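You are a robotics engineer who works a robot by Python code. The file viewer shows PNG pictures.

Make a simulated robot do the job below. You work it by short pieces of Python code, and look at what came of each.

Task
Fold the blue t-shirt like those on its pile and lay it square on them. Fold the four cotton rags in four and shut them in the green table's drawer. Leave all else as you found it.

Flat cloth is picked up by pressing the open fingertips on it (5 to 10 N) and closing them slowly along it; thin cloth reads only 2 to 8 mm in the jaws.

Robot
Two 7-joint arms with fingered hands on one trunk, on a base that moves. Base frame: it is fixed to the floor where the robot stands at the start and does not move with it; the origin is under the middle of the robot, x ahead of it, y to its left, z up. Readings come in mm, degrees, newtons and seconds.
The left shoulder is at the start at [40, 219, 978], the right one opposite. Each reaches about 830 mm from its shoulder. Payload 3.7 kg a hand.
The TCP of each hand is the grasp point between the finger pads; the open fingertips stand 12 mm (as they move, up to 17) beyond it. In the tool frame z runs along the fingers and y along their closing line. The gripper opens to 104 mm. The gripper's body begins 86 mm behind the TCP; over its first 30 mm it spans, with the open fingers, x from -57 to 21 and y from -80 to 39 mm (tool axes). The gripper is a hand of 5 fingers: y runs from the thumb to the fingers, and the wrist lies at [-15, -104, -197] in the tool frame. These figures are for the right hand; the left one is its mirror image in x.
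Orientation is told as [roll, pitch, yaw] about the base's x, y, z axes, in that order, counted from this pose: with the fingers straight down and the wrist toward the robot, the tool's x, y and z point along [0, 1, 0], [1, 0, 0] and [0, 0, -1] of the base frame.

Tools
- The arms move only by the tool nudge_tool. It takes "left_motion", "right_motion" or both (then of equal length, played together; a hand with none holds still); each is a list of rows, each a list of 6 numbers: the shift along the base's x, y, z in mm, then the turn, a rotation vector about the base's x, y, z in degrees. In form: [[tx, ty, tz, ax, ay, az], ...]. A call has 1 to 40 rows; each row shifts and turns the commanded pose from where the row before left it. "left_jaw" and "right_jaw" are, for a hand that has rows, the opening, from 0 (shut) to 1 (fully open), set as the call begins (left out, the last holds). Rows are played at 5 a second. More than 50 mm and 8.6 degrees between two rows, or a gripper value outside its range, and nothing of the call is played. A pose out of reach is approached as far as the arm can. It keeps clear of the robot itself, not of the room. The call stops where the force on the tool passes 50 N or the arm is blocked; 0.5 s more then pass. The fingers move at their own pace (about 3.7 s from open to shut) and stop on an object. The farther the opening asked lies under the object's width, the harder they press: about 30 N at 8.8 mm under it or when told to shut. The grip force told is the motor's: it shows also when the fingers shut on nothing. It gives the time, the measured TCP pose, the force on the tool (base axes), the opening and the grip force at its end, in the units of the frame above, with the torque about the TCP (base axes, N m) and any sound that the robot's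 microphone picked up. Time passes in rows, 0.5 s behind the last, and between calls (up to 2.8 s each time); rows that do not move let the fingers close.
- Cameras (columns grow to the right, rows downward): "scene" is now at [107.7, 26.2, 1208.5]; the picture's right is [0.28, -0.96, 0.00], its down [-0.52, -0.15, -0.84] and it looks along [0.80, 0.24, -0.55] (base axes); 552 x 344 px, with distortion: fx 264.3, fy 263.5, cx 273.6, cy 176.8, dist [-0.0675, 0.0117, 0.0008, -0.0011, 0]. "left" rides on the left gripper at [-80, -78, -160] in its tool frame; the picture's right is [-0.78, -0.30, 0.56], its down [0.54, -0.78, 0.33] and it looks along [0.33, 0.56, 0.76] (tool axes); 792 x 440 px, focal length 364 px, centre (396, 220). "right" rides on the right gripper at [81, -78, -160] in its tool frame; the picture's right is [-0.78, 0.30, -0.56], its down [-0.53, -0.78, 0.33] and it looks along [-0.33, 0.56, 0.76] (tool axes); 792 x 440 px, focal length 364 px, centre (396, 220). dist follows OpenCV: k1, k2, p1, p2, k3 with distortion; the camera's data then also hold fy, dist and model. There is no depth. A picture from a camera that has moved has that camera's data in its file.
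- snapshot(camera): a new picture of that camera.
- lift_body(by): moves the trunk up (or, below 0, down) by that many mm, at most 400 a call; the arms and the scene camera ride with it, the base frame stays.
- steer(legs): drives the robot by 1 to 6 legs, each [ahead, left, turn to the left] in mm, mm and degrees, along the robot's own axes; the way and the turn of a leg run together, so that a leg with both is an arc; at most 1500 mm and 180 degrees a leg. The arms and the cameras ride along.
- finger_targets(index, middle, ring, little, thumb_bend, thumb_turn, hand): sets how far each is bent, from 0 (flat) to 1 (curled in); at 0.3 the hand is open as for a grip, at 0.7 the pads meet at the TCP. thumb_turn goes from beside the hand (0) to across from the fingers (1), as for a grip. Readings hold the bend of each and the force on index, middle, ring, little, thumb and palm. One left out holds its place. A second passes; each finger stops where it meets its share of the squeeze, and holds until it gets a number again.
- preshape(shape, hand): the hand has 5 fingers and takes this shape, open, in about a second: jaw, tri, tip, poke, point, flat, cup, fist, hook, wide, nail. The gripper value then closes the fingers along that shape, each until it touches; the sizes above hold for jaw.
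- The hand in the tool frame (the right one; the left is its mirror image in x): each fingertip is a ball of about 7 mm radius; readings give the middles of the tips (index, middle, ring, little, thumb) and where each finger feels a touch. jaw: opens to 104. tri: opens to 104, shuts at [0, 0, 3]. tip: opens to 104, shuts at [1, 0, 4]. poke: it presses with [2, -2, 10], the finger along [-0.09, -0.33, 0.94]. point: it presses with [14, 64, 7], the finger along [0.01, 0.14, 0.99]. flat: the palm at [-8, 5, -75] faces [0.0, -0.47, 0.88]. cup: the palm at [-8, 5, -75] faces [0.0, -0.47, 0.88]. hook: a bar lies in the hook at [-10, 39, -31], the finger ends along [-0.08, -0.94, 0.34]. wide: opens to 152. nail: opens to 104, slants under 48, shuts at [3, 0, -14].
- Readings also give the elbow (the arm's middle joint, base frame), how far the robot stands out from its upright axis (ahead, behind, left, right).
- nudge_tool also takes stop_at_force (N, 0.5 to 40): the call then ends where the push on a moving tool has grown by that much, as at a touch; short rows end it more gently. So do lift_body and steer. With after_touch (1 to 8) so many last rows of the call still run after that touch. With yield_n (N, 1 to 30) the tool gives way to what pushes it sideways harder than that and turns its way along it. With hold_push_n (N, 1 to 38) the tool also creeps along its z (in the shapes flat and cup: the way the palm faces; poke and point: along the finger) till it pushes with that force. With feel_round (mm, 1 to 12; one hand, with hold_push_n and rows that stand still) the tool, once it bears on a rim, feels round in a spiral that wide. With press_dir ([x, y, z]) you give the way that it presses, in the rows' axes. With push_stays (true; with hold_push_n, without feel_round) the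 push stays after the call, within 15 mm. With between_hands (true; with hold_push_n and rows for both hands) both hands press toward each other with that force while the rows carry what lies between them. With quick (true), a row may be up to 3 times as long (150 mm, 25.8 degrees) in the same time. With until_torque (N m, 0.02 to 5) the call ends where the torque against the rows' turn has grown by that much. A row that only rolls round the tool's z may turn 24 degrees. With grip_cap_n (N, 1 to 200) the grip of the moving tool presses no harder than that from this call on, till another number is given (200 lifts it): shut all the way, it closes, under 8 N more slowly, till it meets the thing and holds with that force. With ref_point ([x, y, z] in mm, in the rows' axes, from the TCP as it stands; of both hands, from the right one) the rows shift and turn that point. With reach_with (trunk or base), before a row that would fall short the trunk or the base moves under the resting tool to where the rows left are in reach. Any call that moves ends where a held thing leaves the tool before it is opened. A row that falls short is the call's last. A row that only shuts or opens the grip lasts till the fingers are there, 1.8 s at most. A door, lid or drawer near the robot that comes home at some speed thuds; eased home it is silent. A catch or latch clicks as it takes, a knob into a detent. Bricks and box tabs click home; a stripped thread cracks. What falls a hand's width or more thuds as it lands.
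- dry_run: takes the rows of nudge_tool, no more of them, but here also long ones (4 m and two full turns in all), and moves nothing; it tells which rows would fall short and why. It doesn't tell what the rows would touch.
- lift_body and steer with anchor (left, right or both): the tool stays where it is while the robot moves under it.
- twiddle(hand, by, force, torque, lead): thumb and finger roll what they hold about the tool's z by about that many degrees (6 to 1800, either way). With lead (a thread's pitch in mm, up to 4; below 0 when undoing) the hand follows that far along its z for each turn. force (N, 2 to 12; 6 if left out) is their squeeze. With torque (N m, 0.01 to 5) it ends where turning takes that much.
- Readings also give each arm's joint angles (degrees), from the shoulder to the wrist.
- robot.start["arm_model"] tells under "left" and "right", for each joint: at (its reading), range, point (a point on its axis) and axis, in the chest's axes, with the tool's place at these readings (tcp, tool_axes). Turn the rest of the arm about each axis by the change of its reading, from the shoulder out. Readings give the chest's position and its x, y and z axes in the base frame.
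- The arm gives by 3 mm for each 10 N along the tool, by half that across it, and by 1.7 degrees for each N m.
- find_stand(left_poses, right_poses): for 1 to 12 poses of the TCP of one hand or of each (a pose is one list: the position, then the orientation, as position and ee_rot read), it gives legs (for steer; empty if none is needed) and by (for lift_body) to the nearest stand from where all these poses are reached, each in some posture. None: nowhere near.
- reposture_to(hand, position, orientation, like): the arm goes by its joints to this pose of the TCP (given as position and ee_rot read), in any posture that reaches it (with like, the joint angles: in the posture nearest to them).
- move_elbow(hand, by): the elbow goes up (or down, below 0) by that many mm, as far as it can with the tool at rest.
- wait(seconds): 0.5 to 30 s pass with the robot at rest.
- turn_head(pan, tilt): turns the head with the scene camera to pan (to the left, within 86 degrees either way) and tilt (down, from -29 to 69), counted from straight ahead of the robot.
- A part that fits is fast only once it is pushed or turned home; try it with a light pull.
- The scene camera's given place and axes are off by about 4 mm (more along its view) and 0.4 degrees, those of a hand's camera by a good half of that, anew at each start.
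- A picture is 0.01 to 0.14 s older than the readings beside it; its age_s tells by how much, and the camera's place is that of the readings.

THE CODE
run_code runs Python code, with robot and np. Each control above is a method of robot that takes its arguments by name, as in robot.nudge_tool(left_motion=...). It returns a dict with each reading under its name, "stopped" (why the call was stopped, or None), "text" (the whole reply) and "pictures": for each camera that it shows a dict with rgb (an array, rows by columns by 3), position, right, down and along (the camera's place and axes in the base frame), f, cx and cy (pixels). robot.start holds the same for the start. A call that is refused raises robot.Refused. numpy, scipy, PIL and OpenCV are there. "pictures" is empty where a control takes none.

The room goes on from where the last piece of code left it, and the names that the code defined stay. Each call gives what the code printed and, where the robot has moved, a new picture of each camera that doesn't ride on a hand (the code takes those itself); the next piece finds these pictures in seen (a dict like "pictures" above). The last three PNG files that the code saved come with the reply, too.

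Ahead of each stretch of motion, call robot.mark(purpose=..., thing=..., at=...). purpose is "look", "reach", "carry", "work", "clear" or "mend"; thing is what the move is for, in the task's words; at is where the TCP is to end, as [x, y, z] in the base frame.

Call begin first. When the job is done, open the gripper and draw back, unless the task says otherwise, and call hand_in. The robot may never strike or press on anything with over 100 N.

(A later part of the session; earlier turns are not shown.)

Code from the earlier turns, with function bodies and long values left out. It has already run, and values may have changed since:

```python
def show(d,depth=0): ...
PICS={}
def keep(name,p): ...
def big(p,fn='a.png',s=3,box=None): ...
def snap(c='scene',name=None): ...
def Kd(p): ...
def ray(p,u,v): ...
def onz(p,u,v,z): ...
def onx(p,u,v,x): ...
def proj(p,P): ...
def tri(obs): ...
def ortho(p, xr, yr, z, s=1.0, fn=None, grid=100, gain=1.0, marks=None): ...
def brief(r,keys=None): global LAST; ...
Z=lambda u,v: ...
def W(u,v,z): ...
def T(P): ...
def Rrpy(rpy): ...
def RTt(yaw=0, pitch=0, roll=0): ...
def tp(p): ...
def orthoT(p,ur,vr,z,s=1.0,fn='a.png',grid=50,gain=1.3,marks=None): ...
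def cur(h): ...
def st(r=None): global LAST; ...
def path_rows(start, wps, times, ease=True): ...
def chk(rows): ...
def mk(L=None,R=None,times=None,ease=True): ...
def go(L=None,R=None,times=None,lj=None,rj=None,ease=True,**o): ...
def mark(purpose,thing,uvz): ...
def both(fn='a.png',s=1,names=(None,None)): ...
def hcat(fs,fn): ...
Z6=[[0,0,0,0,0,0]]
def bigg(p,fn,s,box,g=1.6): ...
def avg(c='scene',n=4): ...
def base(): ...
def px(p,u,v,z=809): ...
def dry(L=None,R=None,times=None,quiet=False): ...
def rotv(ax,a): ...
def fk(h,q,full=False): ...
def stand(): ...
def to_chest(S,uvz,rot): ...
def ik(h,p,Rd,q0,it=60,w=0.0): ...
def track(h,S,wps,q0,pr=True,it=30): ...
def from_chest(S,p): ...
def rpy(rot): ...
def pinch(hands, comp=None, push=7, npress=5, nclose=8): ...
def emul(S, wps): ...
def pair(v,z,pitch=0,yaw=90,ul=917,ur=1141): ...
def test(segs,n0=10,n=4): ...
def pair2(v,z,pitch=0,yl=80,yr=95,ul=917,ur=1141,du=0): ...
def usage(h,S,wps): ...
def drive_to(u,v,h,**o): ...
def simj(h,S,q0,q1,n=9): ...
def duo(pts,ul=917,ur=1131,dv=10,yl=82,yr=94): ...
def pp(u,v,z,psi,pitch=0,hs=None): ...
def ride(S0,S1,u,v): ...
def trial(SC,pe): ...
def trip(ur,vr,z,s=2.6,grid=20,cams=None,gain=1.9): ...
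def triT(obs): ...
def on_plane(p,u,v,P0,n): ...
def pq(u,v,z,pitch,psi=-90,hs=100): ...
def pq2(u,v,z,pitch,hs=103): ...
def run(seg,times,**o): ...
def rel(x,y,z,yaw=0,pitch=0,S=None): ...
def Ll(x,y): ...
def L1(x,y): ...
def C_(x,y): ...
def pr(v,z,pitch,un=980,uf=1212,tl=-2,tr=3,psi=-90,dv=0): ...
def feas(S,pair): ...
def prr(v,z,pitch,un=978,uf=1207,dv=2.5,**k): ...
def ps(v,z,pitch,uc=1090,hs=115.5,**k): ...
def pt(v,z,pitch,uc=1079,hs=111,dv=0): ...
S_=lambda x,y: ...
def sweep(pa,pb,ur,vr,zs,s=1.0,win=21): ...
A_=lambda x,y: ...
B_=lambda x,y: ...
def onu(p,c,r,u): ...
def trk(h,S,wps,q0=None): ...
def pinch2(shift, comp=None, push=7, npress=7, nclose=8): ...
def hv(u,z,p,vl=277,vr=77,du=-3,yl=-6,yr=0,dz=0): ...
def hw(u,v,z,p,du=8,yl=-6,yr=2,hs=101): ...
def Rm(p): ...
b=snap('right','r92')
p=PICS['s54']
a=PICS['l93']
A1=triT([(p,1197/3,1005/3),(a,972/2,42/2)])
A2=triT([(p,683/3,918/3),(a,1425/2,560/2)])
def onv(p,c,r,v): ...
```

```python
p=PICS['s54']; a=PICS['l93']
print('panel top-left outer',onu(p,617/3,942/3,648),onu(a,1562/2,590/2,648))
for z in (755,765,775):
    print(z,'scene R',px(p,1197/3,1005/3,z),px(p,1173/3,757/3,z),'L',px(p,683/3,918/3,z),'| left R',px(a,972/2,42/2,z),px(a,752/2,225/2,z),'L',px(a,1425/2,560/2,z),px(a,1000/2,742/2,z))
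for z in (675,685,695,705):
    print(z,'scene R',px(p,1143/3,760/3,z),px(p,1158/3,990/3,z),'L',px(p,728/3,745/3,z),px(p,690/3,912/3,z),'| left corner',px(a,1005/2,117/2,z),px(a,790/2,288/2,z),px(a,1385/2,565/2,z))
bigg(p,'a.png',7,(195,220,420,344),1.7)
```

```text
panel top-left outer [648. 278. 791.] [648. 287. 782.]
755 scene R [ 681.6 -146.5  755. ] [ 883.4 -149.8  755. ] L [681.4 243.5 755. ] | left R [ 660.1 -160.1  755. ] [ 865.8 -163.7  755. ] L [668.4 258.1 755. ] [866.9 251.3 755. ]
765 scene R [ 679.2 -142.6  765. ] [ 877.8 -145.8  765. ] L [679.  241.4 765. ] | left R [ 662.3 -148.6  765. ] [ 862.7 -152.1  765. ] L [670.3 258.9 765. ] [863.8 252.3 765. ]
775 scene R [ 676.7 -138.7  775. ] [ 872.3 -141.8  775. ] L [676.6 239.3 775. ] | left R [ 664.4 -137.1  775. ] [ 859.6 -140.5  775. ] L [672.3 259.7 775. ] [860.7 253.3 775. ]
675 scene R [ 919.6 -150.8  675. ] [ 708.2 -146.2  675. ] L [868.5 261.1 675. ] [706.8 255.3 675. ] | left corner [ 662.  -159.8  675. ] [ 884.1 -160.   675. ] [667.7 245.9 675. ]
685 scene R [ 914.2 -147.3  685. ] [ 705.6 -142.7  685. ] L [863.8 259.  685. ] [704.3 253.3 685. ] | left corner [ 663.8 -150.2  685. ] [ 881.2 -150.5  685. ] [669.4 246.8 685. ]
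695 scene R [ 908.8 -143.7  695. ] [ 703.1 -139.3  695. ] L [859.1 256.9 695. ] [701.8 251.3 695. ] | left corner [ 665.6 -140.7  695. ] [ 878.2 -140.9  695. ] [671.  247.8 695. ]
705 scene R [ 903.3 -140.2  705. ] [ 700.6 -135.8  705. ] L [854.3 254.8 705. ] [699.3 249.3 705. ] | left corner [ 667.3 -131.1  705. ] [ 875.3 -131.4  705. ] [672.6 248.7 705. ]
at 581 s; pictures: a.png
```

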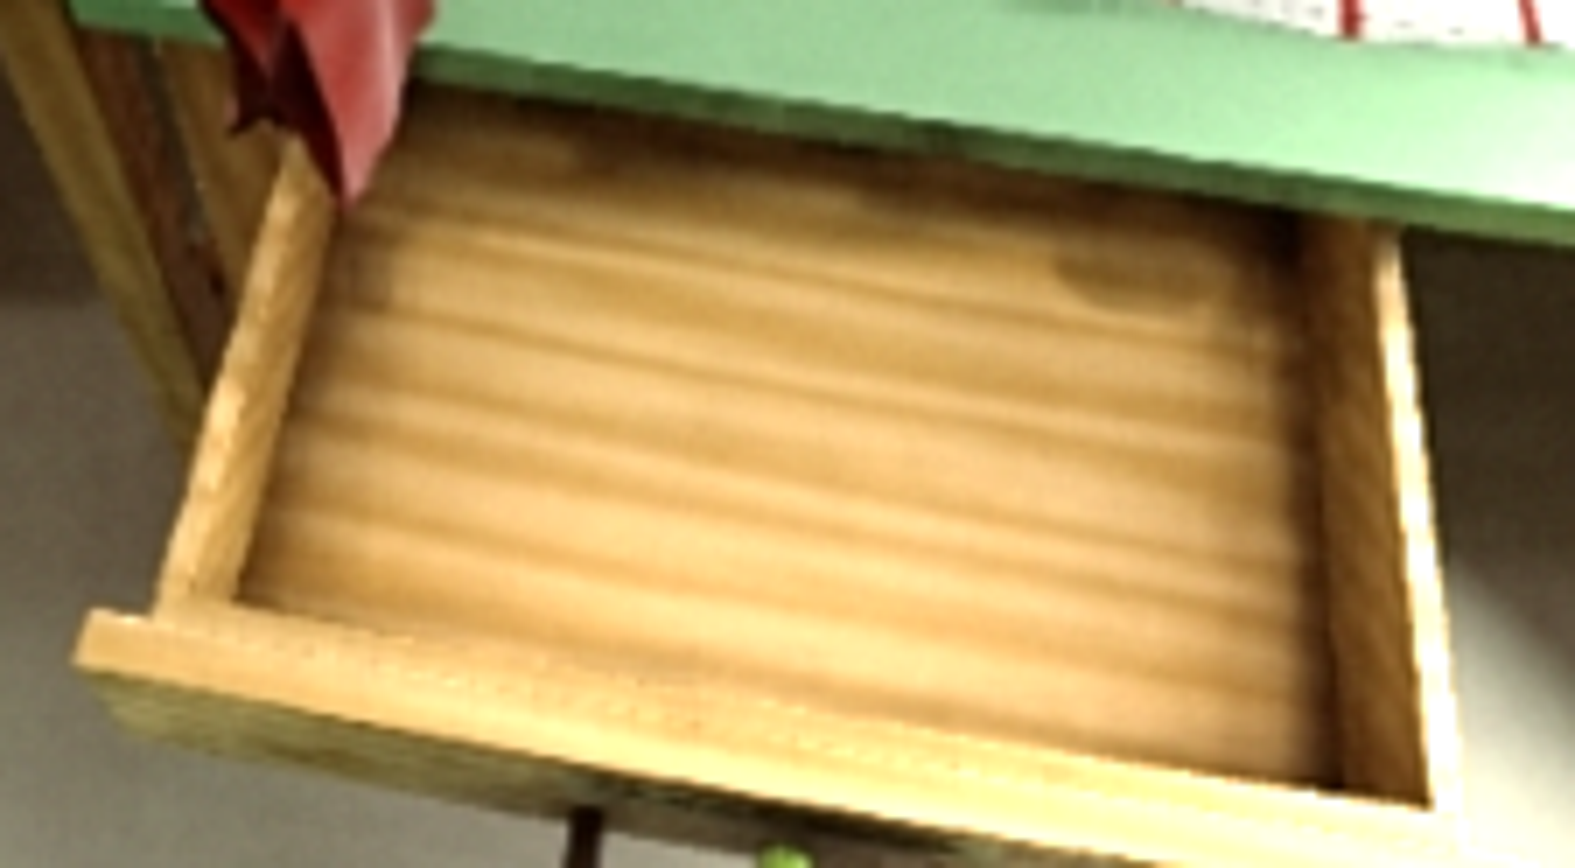

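```python
R=[((614,66,697),RTt(0,-23)),((613,66,698),RTt(0,-23)),((598,62,745),RTt(0,-20)),((610,-20,840),RTt(10,-8)),((740,-150,905),RTt(40,0)),((920,-150,900),RTt(75,0)),((990,-130,865),RTt(90,-1))]
L=[((824,218,984),RTt(-90,3)),((822,218,984),RTt(-90,3)),((818,216,982),RTt(-90,4)),((808,205,972),RTt(-90,6)),((795,180,935),RTt(-90,9)),((785,150,875),RTt(-90,13)),((783,125,830),RTt(-90,16))]
tt=[2,4,7,12,18,25,30]
d=dry(L+[((783,20,760),RTt(-90,20)),((783,-80,704),RTt(-90,20))],R+[R[-1],((993,-128,816),RTt(90,-1))],tt+[35,40])
assert 'every row is in reach' in d['text']
mark('clear',"green table's drawer",(598,62,745))
go(L[:3],R[:3],tt[:3],rj=0.24)
if LAST['stopped'] is None:
    mark('carry','red cotton rag',(783,125,830))
    go(L[3:],R[3:],[t-7 for t in tt[3:]],rj=0.5)
a,b=both('c.png',1,('l94','r94')); p=snap('scene','s55')
bigg(p,'a.png',6,(195,150,450,344),1.6)
```

```text
{'left_motion': (29.2, 0.8), 'right_motion': (39.0, 5.2)} right hand would fall short: row 7, 8, 9, 10, 11, 12 (row 7: the arm would meet the robot's body; short by 20.0 mm and 1.0 degrees; another posture of the arm reaches the last pose; with reach_with the robot looks for a place from which the rows are in reach)
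Traceback (most recent call last):
  File "code177", line 5, in <module>
    assert 'every row is in reach' in d['text']
           ^^^^^^^^^^^^^^^^^^^^^^^^^^^^^^^^^^^^
AssertionError
at 581 s; pictures: scene
```

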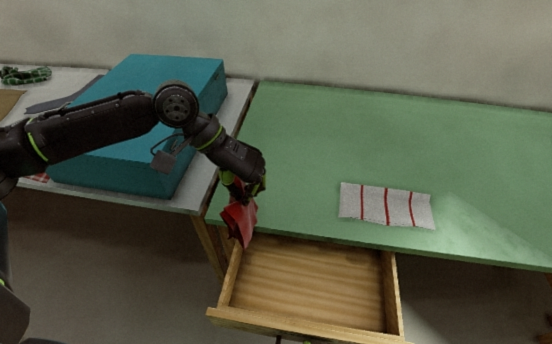

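```python
R=[((614,66,697),RTt(0,-23)),((613,66,698),RTt(0,-23)),((606,58,735),RTt(0,-15)),((612,10,800),RTt(5,0)),((720,-130,890),RTt(35,3)),((920,-150,900),RTt(75,0)),((990,-130,865),RTt(90,-1))]
d=dry(L+[((783,20,760),RTt(-90,20)),((783,-80,704),RTt(-90,20))],R+[R[-1],((993,-128,816),RTt(90,-1))],tt+[35,40])
assert 'every row is in reach' in d['text']
mark('clear',"green table's drawer",(606,58,735))
go(L[:3],R[:3],tt[:3],rj=0.24)
if LAST['stopped'] is None:
    mark('carry','red cotton rag',(783,125,830))
    go(L[3:],R[3:],[t-7 for t in tt[3:]],rj=0.5)
a,b=both('c.png',1,('l94','r94')); p=snap('scene','s55')
bigg(p,'a.png',6,(195,150,450,344),1.6)
```

```text
{'left_motion': (29.2, 0.8), 'right_motion': (40.7, 5.7)} right hand would fall short: row 8, 9, 10, 11, 12, 13, 14, 15, 16 (row 8: the arm would meet the robot's body; short by 11.0 mm and 3.0 degrees; another posture of the arm reaches the last pose; with reach_with the robot looks for a place from which the rows are in reach)
Traceback (most recent call last):
  File "code178", line 3, in <module>
    assert 'every row is in reach' in d['text']
           ^^^^^^^^^^^^^^^^^^^^^^^^^^^^^^^^^^^^
AssertionError
at 581 s; pictures: scene
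```

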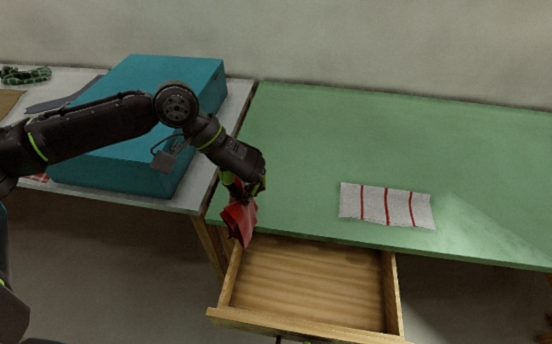

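```python
for v1,z1,v2,z2 in [(-100,740,-190,820),(-140,735,-230,820),(-60,745,-150,820)]:
    R=[((614,66,697),RTt(0,-23)),((613,66,698),RTt(0,-23)),((603,60,728),RTt(0,-22)),((603,v1,z1),RTt(3,-18)),((620,v2,z2),RTt(15,-5)),((780,-190,900),RTt(50,0)),((930,-150,895),RTt(78,0)),((990,-130,865),RTt(90,-1))]
    L=[((824,218,984),RTt(-90,3)),((822,218,984),RTt(-90,3)),((818,216,982),RTt(-90,4)),((812,210,975),RTt(-90,5)),((803,198,958),RTt(-90,7)),((792,175,920),RTt(-90,10)),((785,147,868),RTt(-90,13)),((783,125,830),RTt(-90,16))]
    tt=[2,4,7,12,16,22,27,31]
    d=dry(L+[((783,20,760),RTt(-90,20)),((783,-80,704),RTt(-90,20))],R+[R[-1],((993,-128,816),RTt(90,-1))],tt+[35,40])
```

```text
{'left_motion': (37.2, 1.0), 'right_motion': (40.6, 5.9)} right hand would fall short: row 7, 9, 10, 11, 12, 13, 14, 15, 16 (row 7: the arm would meet the robot's body; short by 5.0 mm and 0.0 degrees; another posture of the arm reaches the last pose; with reach_with the robot looks for a place from which the rows are in reach)
{'left_motion': (37.2, 1.0), 'right_motion': (51.5, 5.9)} right hand would fall short: row 7, 8, 9, 10, 11, 12, 13, 14, 15, 16, 17, 18, 19, 20, 21, 22, 23 (row 7: the arm would meet the robot's body; short by 5.0 mm and 0.0 degrees; another posture of the arm reaches the last pose; with reach_with the robot looks for a place from which the rows are in reach)
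{'left_motion': (37.2, 1.0), 'right_motion': (35.7, 5.9)} right hand would fall short: row 7, 8, 9, 10, 11, 12, 13, 14, 15, 16 (row 7: the arm would meet the robot's body; short by 4.0 mm and 0.0 degrees; another posture of the arm reaches the last pose; with reach_with the robot looks for a place from which the rows are in reach)
at 581 s; pictures: scene
```

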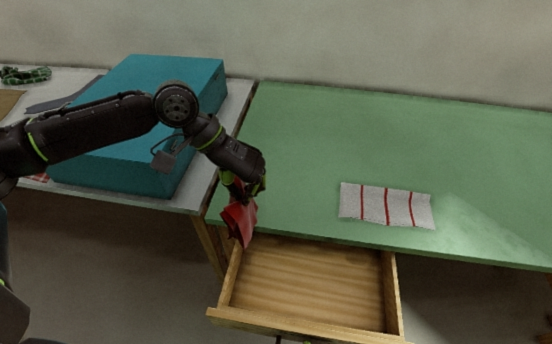

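```python
def dq(L,R,tt):
    d=dry(L,R,tt,quiet=True); t='\n'.join(l for l in d['text'].split('\n') if 'fingertips' not in l); return t[:150]
for cand in [
 [((610,60,730),RTt(0,-17,10)),((608,20,750),RTt(0,-12,25)),((615,-50,810),RTt(10,-5,30)),((740,-140,890),RTt(45,0,12))],
 [((610,60,730),RTt(0,-15,0)),((610,20,760),RTt(0,-5,10)),((640,-30,815),RTt(10,8,10)),((760,-140,890),RTt(45,3,5))],
 [((612,62,730),RTt(0,-14,0)),((612,55,765),RTt(0,0,0)),((635,40,805),RTt(0,14,0)),((760,-100,890),RTt(45,5,0))],
 [((610,60,730),RTt(0,-17,10)),((608,-60,740),RTt(0,-15,35)),((615,-130,810),RTt(10,-5,35)),((740,-160,890),RTt(45,0,15))],
 ]:
    R=[((614,66,697),RTt(0,-23))]+cand+[((930,-150,895),RTt(78,0)),((990,-130,865),RTt(90,-1))]
    print(dq(None,R,[2,6,10,14,20,26,30]))
```

```text
every row is in reach
right hand would fall short: row 10, 11, 12, 13, 14 (row 10: the arm would meet the robot's body; short by 10.0 mm and 2.0 degrees; another posture of
right hand would fall short: row 9, 10, 11, 17, 18, 19 (row 9: the arm would meet the robot's body; short by 4.0 mm and 2.0 degrees; another posture o
every row is in reach
at 581 s; pictures: scene
```

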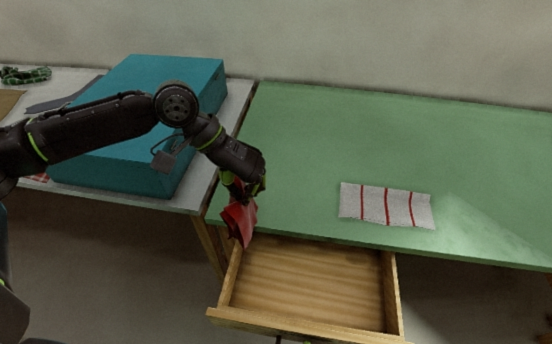

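```python
R=[((614,66,697),RTt(0,-23)),((613,66,698),RTt(0,-23)),((609,60,730),RTt(0,-18,10)),((605,18,750),RTt(0,-13,25)),((611,-52,810),RTt(8,-6,30)),((740,-145,890),RTt(45,0,12)),((930,-150,895),RTt(78,0)),((990,-130,865),RTt(90,-1))]
L=[((824,218,984),RTt(-90,3)),((822,218,984),RTt(-90,3)),((818,216,982),RTt(-90,4)),((813,211,976),RTt(-90,5)),((806,202,963),RTt(-90,7)),((794,180,928),RTt(-90,10)),((785,147,868),RTt(-90,13)),((783,125,830),RTt(-90,16))]
tt=[2,4,7,11,15,22,29,33]
t=dq(L+[((783,20,760),RTt(-90,20)),((783,-80,704),RTt(-90,20))],R+[R[-1],((993,-128,816),RTt(90,-1))],tt+[37,40]); print(t)
assert 'every row is in reach' in t
mark('clear',"green table's drawer",(605,18,750))
go(L[:4],R[:4],tt[:4],rj=0.22)
if LAST['stopped'] is None:
    mark('carry','red cotton rag',(783,125,830))
    go(L[4:],R[4:],[t-11 for t in tt[4:]])
a,b=both('c.png',1,('l94','r94')); p=snap('scene','s55')
bigg(p,'a.png',6,(195,150,450,344),1.6)
```

```text
every row is in reach
t=584.7 stopped=None base(u,v,h)=[420.  94.],-0.3 chestz=1198.6
  left: [812.6 209.5 976.4] rot [ -0.1   4.9 -90. ] F [0.1, 0.2, -0.7] w 0.0 g 30.4 ff [0.0, 0.0, 0.0, 0.1, 0.0, 0.0] elbow [ 675.  547. 1169.]
  right: [602.2  18.5 753.6] rot [ 25.2 -12.4  -0.4] F [-1.0, 1.0, -0.3] w 25.2 g 0.1 ff [0.0, 0.1, 0.0, 0.0, 0.1, 0.0] elbow [ 528. -351.  985.]
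  >> left joints allow a turn about the tool's z of: [160.0, -170.0]
  >> right joints allow a turn about the tool's z of: [40.0, -120.0]
t=590.3 stopped=None base(u,v,h)=[420.  94.],-0.3 chestz=1198.7
  left: [782.7 124.8 830. ] rot [  0.1  15.9 -89.9] F [-0.2, 0.0, -0.4] w 0.0 g 30.5 ff [0.1, 0.1, 0.0, 0.0, 0.0, 0.0] elbow [ 731.  454. 1104.]
  right: [ 990.5 -130.5  864.7] rot [ 0.4 -1.1 89.8] F [0.5, 0.3, -0.1] w 25.2 g 0.1 ff [0.0, 0.0, 0.0, 0.0, 0.0, 0.0] elbow [ 714. -282. 1090.]
  >> left joints allow a turn about the tool's z of: [170.0, -160.0]
  >> right joints allow a turn about the tool's z of: [220.0, -20.0]
at 591 s; pictures: scene, c.png, a.png
```

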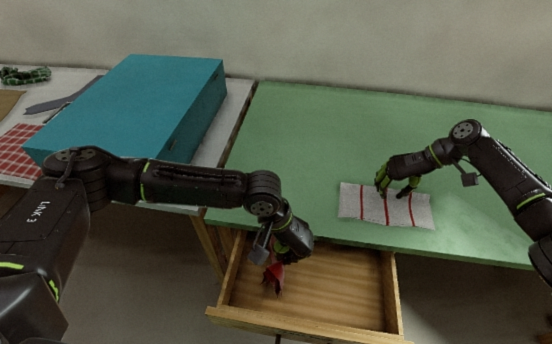

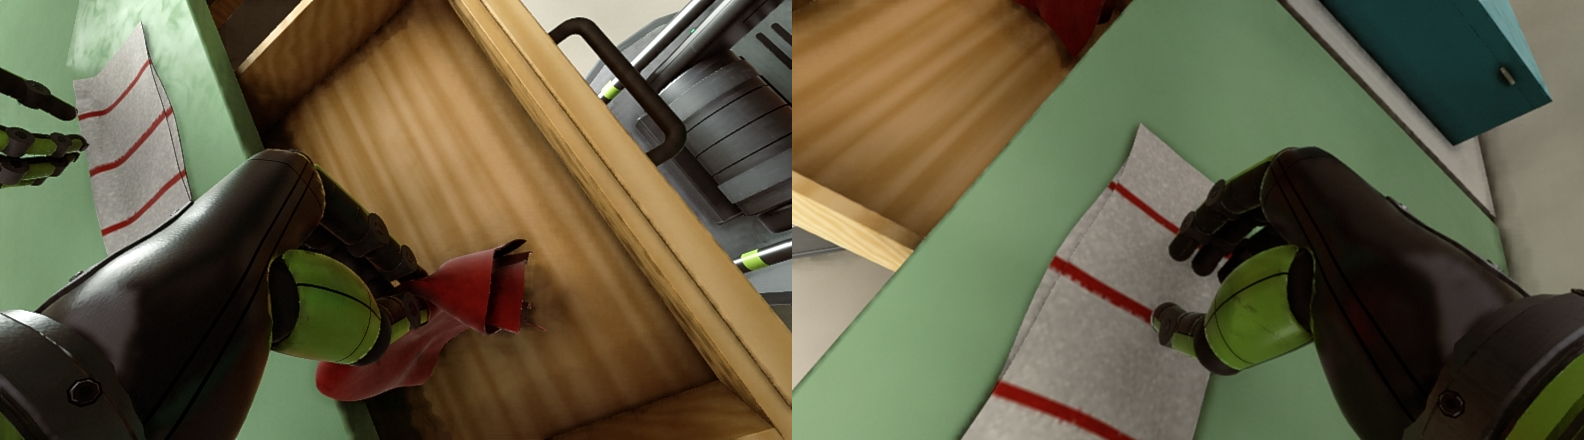

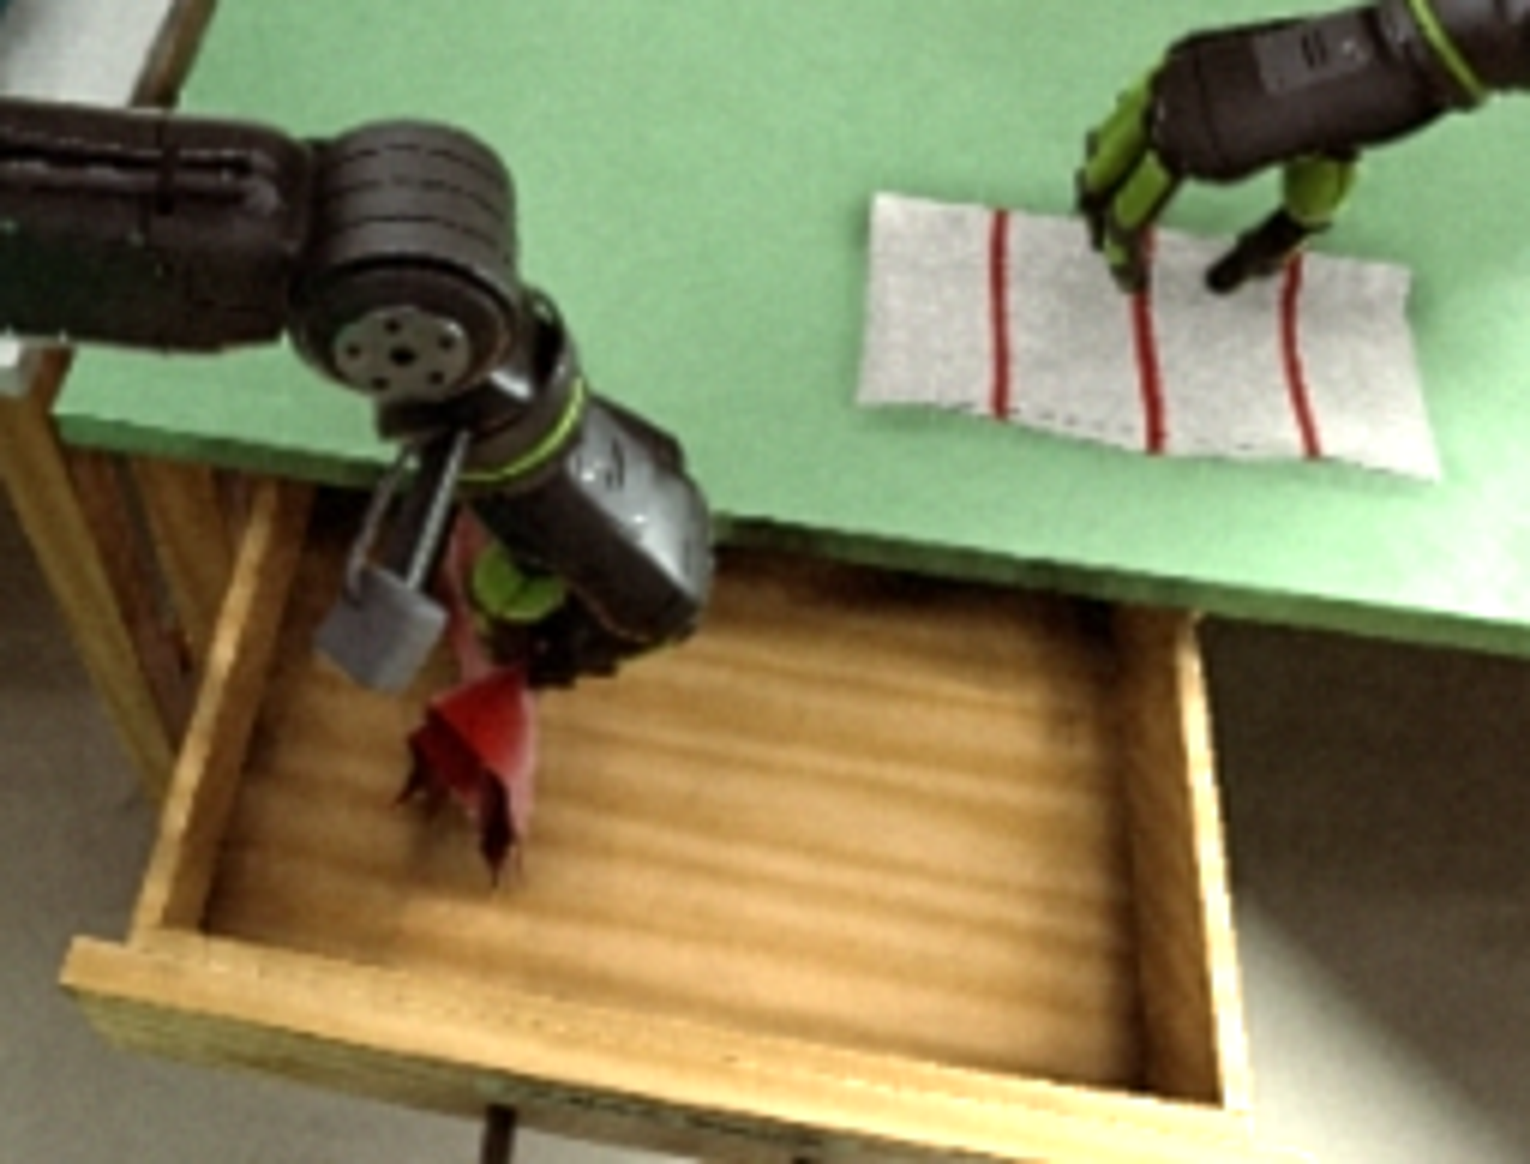

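```python
mark('carry','red cotton rag',(783,-70,708))
go([((783,98,806),RTt(-90,18)),((783,48,772),RTt(-90,20)),((783,-5,740),RTt(-90,22)),((783,-50,716),RTt(-90,22))],None,[4,9,14,19])
a=snap('left','l95'); p=snap('scene','s56')
bigg(a,'b.png',2,(0,0,792,440),2.0)
bigg(p,'a.png',6,(195,150,450,344),1.6)
```

```text
t=595.1 stopped=None base(u,v,h)=[420.  94.],-0.3 chestz=1199.2
  left: [782.9 -50.5 715.6] rot [  0.2  22.2 -89.8] F [0.1, 0.1, -0.5] w 0.0 g 29.7 ff [0.0, 0.0, 0.0, 0.1, 0.1, 0.0] elbow [ 715.  245. 1018.]
  right: [ 990.5 -130.8  864.8] rot [ 0.4 -1.1 89.8] F [0.5, 0.3, 0.1] w 25.2 g 0.1 ff [0.0, 0.0, 0.0, 0.0, 0.1, 0.0] elbow [ 714. -282. 1090.]
  >> left joints allow a turn about the tool's z of: [30.0, -70.0]
at 595 s; pictures: scene, b.png, a.png
```

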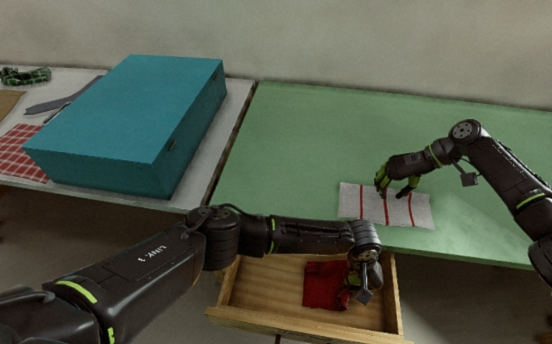

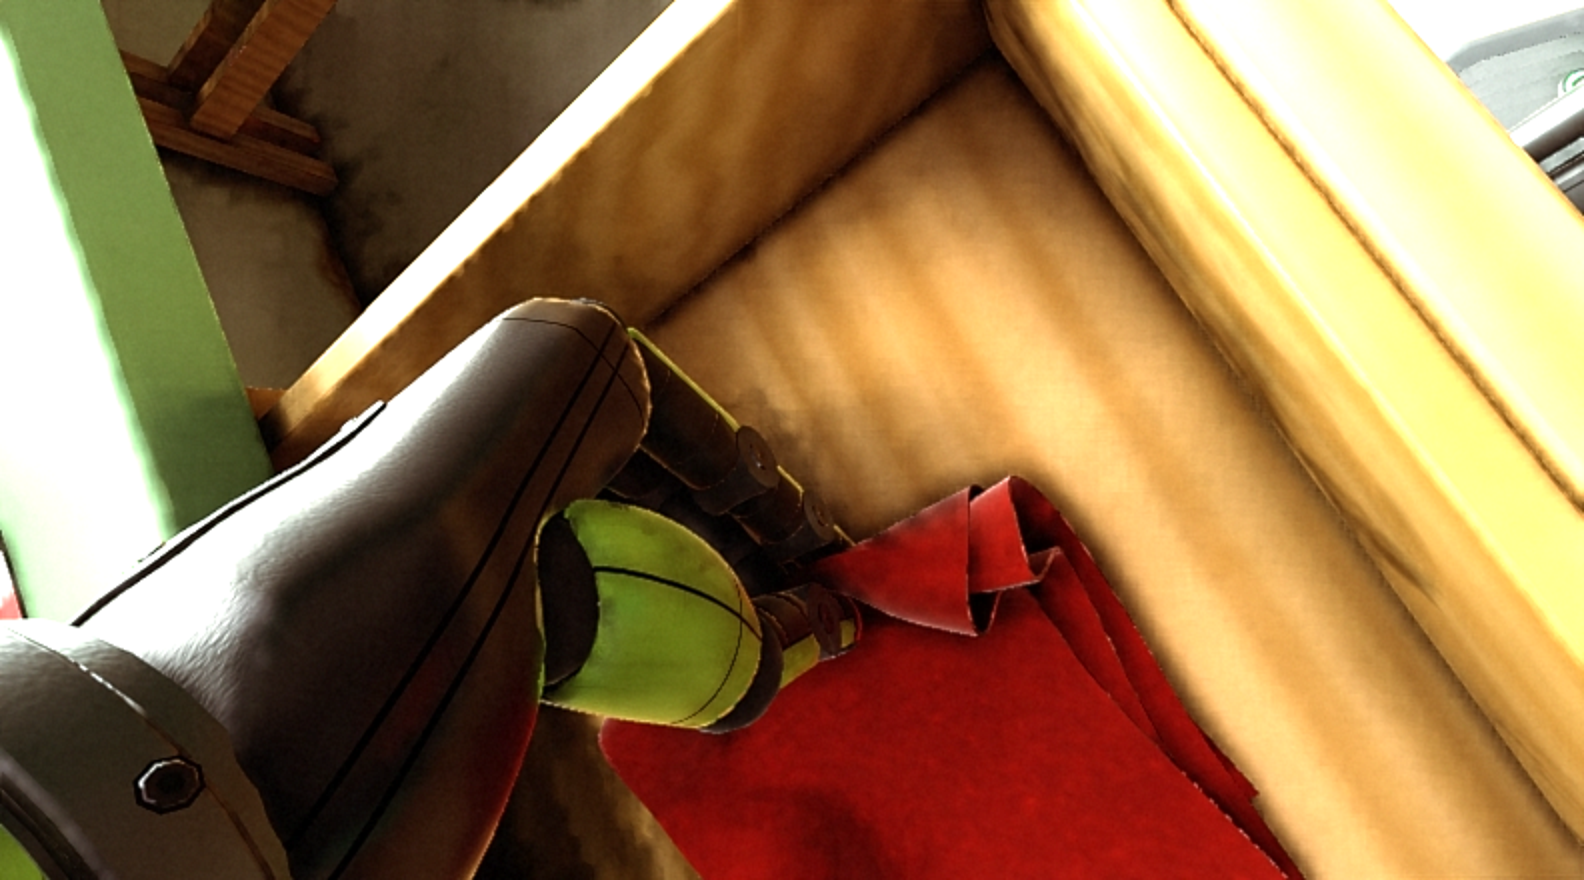

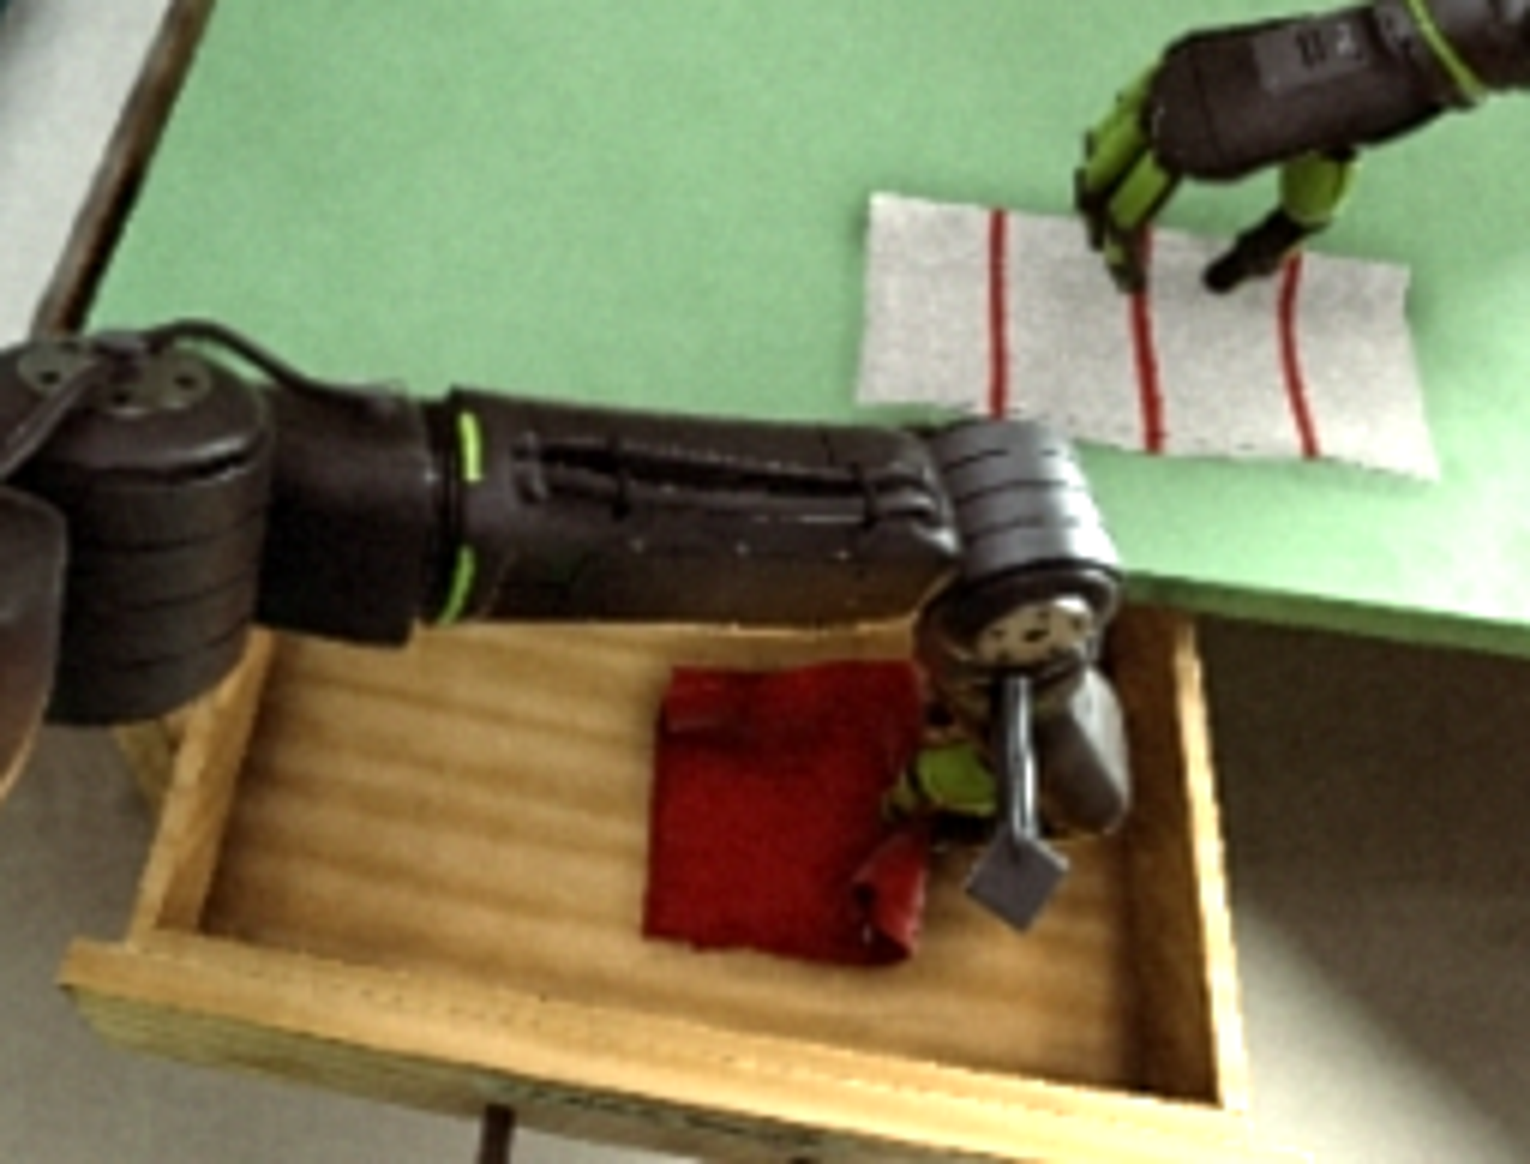

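```python
go([((783,-63,707),RTt(-90,21))],None,[3])
L=[((783,-63,707),RTt(-90,20)),((783,-63,712),RTt(-90,17)),((783,-62,770),RTt(-90,10)),((780,60,880),RTt(-65,3)),((790,300,960),RTt(-20,0))]
R=[((990,-130,864),RTt(90,-1)),((990,-130,862),RTt(90,-1)),((990,-130,855),RTt(90,-1)),((990,-129,842),RTt(90,-1)),((989,-129,829),RTt(90,-1))]
tt=[2,4,8,14,23]
t=dq(L,R,tt); print(t); assert 'every row is in reach' in t
mark('clear','red cotton rag',(790,300,960))
go(L,R,tt,lj=0.25,rj=0.5)
b=snap('right','r96'); p=avg('scene',3); PICS['s57']=p
trip((880,1100),(-290,30),812,s=2.4,grid=20,cams=(b,p),gain=1.4)
orthoT(p,(660,900),(-160,270),695,3,'b.png',grid=20,gain=1.8)
```

```text
t=596.2 stopped=None base(u,v,h)=[420.  94.],-0.3 chestz=1199.2
  left: [783.2 -63.3 707.4] rot [ -0.1  21.1 -90.4] F [0.2, 0.1, 0.5] w 0.0 g 30.1 ff [0.0, 0.1, 0.1, 0.1, 0.0, 0.0] elbow [ 708.  232. 1015.]
  right: [ 990.5 -130.2  865.5] rot [ 0.4 -1.1 89.7] F [0.4, 0.4, 0.2] w 25.2 g 0.1 ff [0.0, 0.0, 0.0, 0.0, 0.1, 0.1] elbow [ 714. -282. 1090.]
  >> left joints allow a turn about the tool's z of: [20.0, -60.0]
every row is in reach
t=602.0 stopped=None base(u,v,h)=[420.  94.],-0.3 chestz=1198.1
  left: [789.8 300.5 960.2] rot [ -0.   -0.2 -19.8] F [0.0, 0.1, -0.5] w 26.8 g 0.1 ff [0.0, 0.0, 0.1, 0.0, 0.1, 0.1] elbow [ 558.  610. 1138.]
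  right: [ 988.  -128.7  829.4] rot [ 0.  -1.2 90.2] F [0.3, 0.6, 0.1] w 51.2 g 0.0 ff [0.0, 0.1, 0.1, 0.0, 0.0, 0.1] elbow [ 715. -274. 1078.]
  >> left joints allow a turn about the tool's z of: [230.0, -10.0]
  >> right joints allow a turn about the tool's z of: [220.0, -20.0]
at 602 s; pictures: scene, a.png, b.png
```

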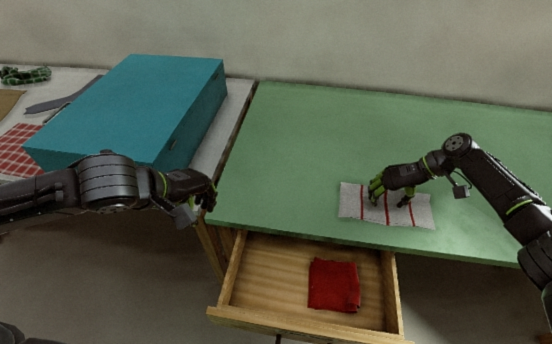

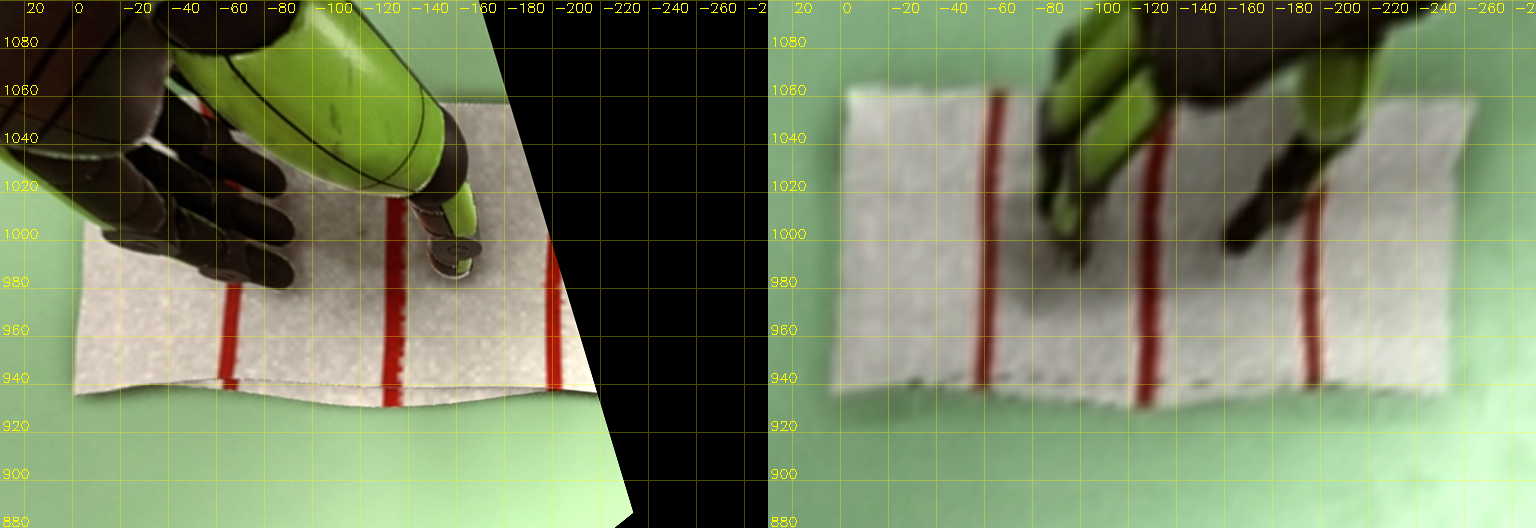

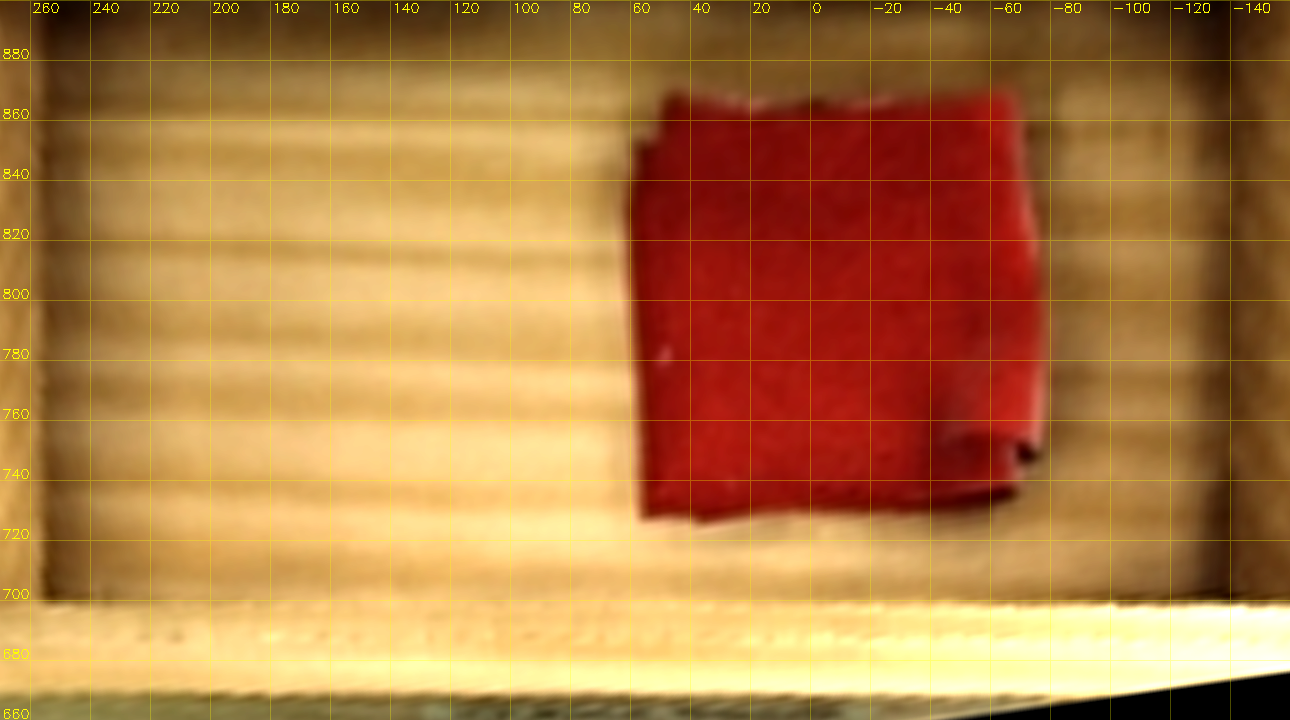

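```python
R=[((988,-132,880),RTt(90,-1)),((975,-128,955),RTt(90,2)),((890,-85,975),RTt(90,7)),((800,-20,940),RTt(90,12)),((783,12,875),RTt(90,15)),((783,32,836),RTt(90,17))]
tt=[4,8,13,18,22,25]
t=dq(None,R+[((783,100,775),RTt(90,20)),((783,190,708),RTt(90,21))],tt+[30,36]); print(t); assert 'every row is in reach' in t
mark('reach','striped cotton rag',(988,-132,818))
pinch2({'right':(1,-4)},nclose=12,push=8)
mark('work','striped cotton rag',(975,-128,955))
go(None,R[:2],tt[:2])
b=snap('right','r97'); p=snap('scene','s58')
bigg(b,'b.png',2,(0,0,792,440),1.5); bigg(p,'a.png',6,(290,90,490,290),1.4)
```

```text
every row is in reach
t=603.9 stopped=None base(u,v,h)=[420.  94.],-0.3 chestz=1198.4
  left: [789.5 301.1 960.1] rot [ -0.   -0.2 -19.8] F [0.2, 0.1, -0.6] w 26.8 g 0.0 ff [0.0, 0.0, 0.1, 0.1, 0.0, 0.0] elbow [ 559.  610. 1138.]
  right: [ 989.2 -132.   816.8] rot [-0.1 -1.1 90.2] F [-0.7, -0.5, 9.4] w 52.0 g 0.0 ff [0.0, 0.1, 0.1, 0.0, 0.0, 0.1] elbow [ 717. -266. 1074.]
  >> right joints allow a turn about the tool's z of: [210.0, -10.0]
t=609.0 stopped=None base(u,v,h)=[420.  94.],-0.3 chestz=1198.4
  left: [789.3 301.  960.2] rot [ -0.   -0.2 -19.8] F [0.2, 0.2, -0.3] w 26.8 g 0.1 ff [0.0, 0.0, 0.1, 0.0, 0.1, 0.0] elbow [ 559.  610. 1138.]
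  right: [ 990.  -132.7  817.3] rot [-0.3 -1.2 90.2] F [0.7, -0.9, 7.4] w 0.0 g 30.0 ff [0.0, 0.0, 0.0, 0.0, 0.1, 0.1] elbow [ 717. -266. 1074.]
  >> right joints allow a turn about the tool's z of: [210.0, -10.0]
t=611.2 stopped=None base(u,v,h)=[420.  94.],-0.3 chestz=1197.3
  left: [790.  300.7 960.1] rot [  0.   -0.1 -19.8] F [0.5, 0.2, -0.4] w 26.8 g 0.1 ff [0.0, 0.1, 0.0, 0.0, 0.0, 0.0] elbow [ 558.  610. 1137.]
  right: [ 974.1 -127.9  950.4] rot [ 0.2  2.2 90.2] F [0.4, 0.5, 0.0] w 0.0 g 29.7 ff [0.0, 0.0, 0.0, 0.0, 0.1, 0.1] elbow [ 708. -312. 1126.]
  >> right joints allow a turn about the tool's z of: [240.0, -50.0]
at 612 s; pictures: scene, b.png, a.png
```

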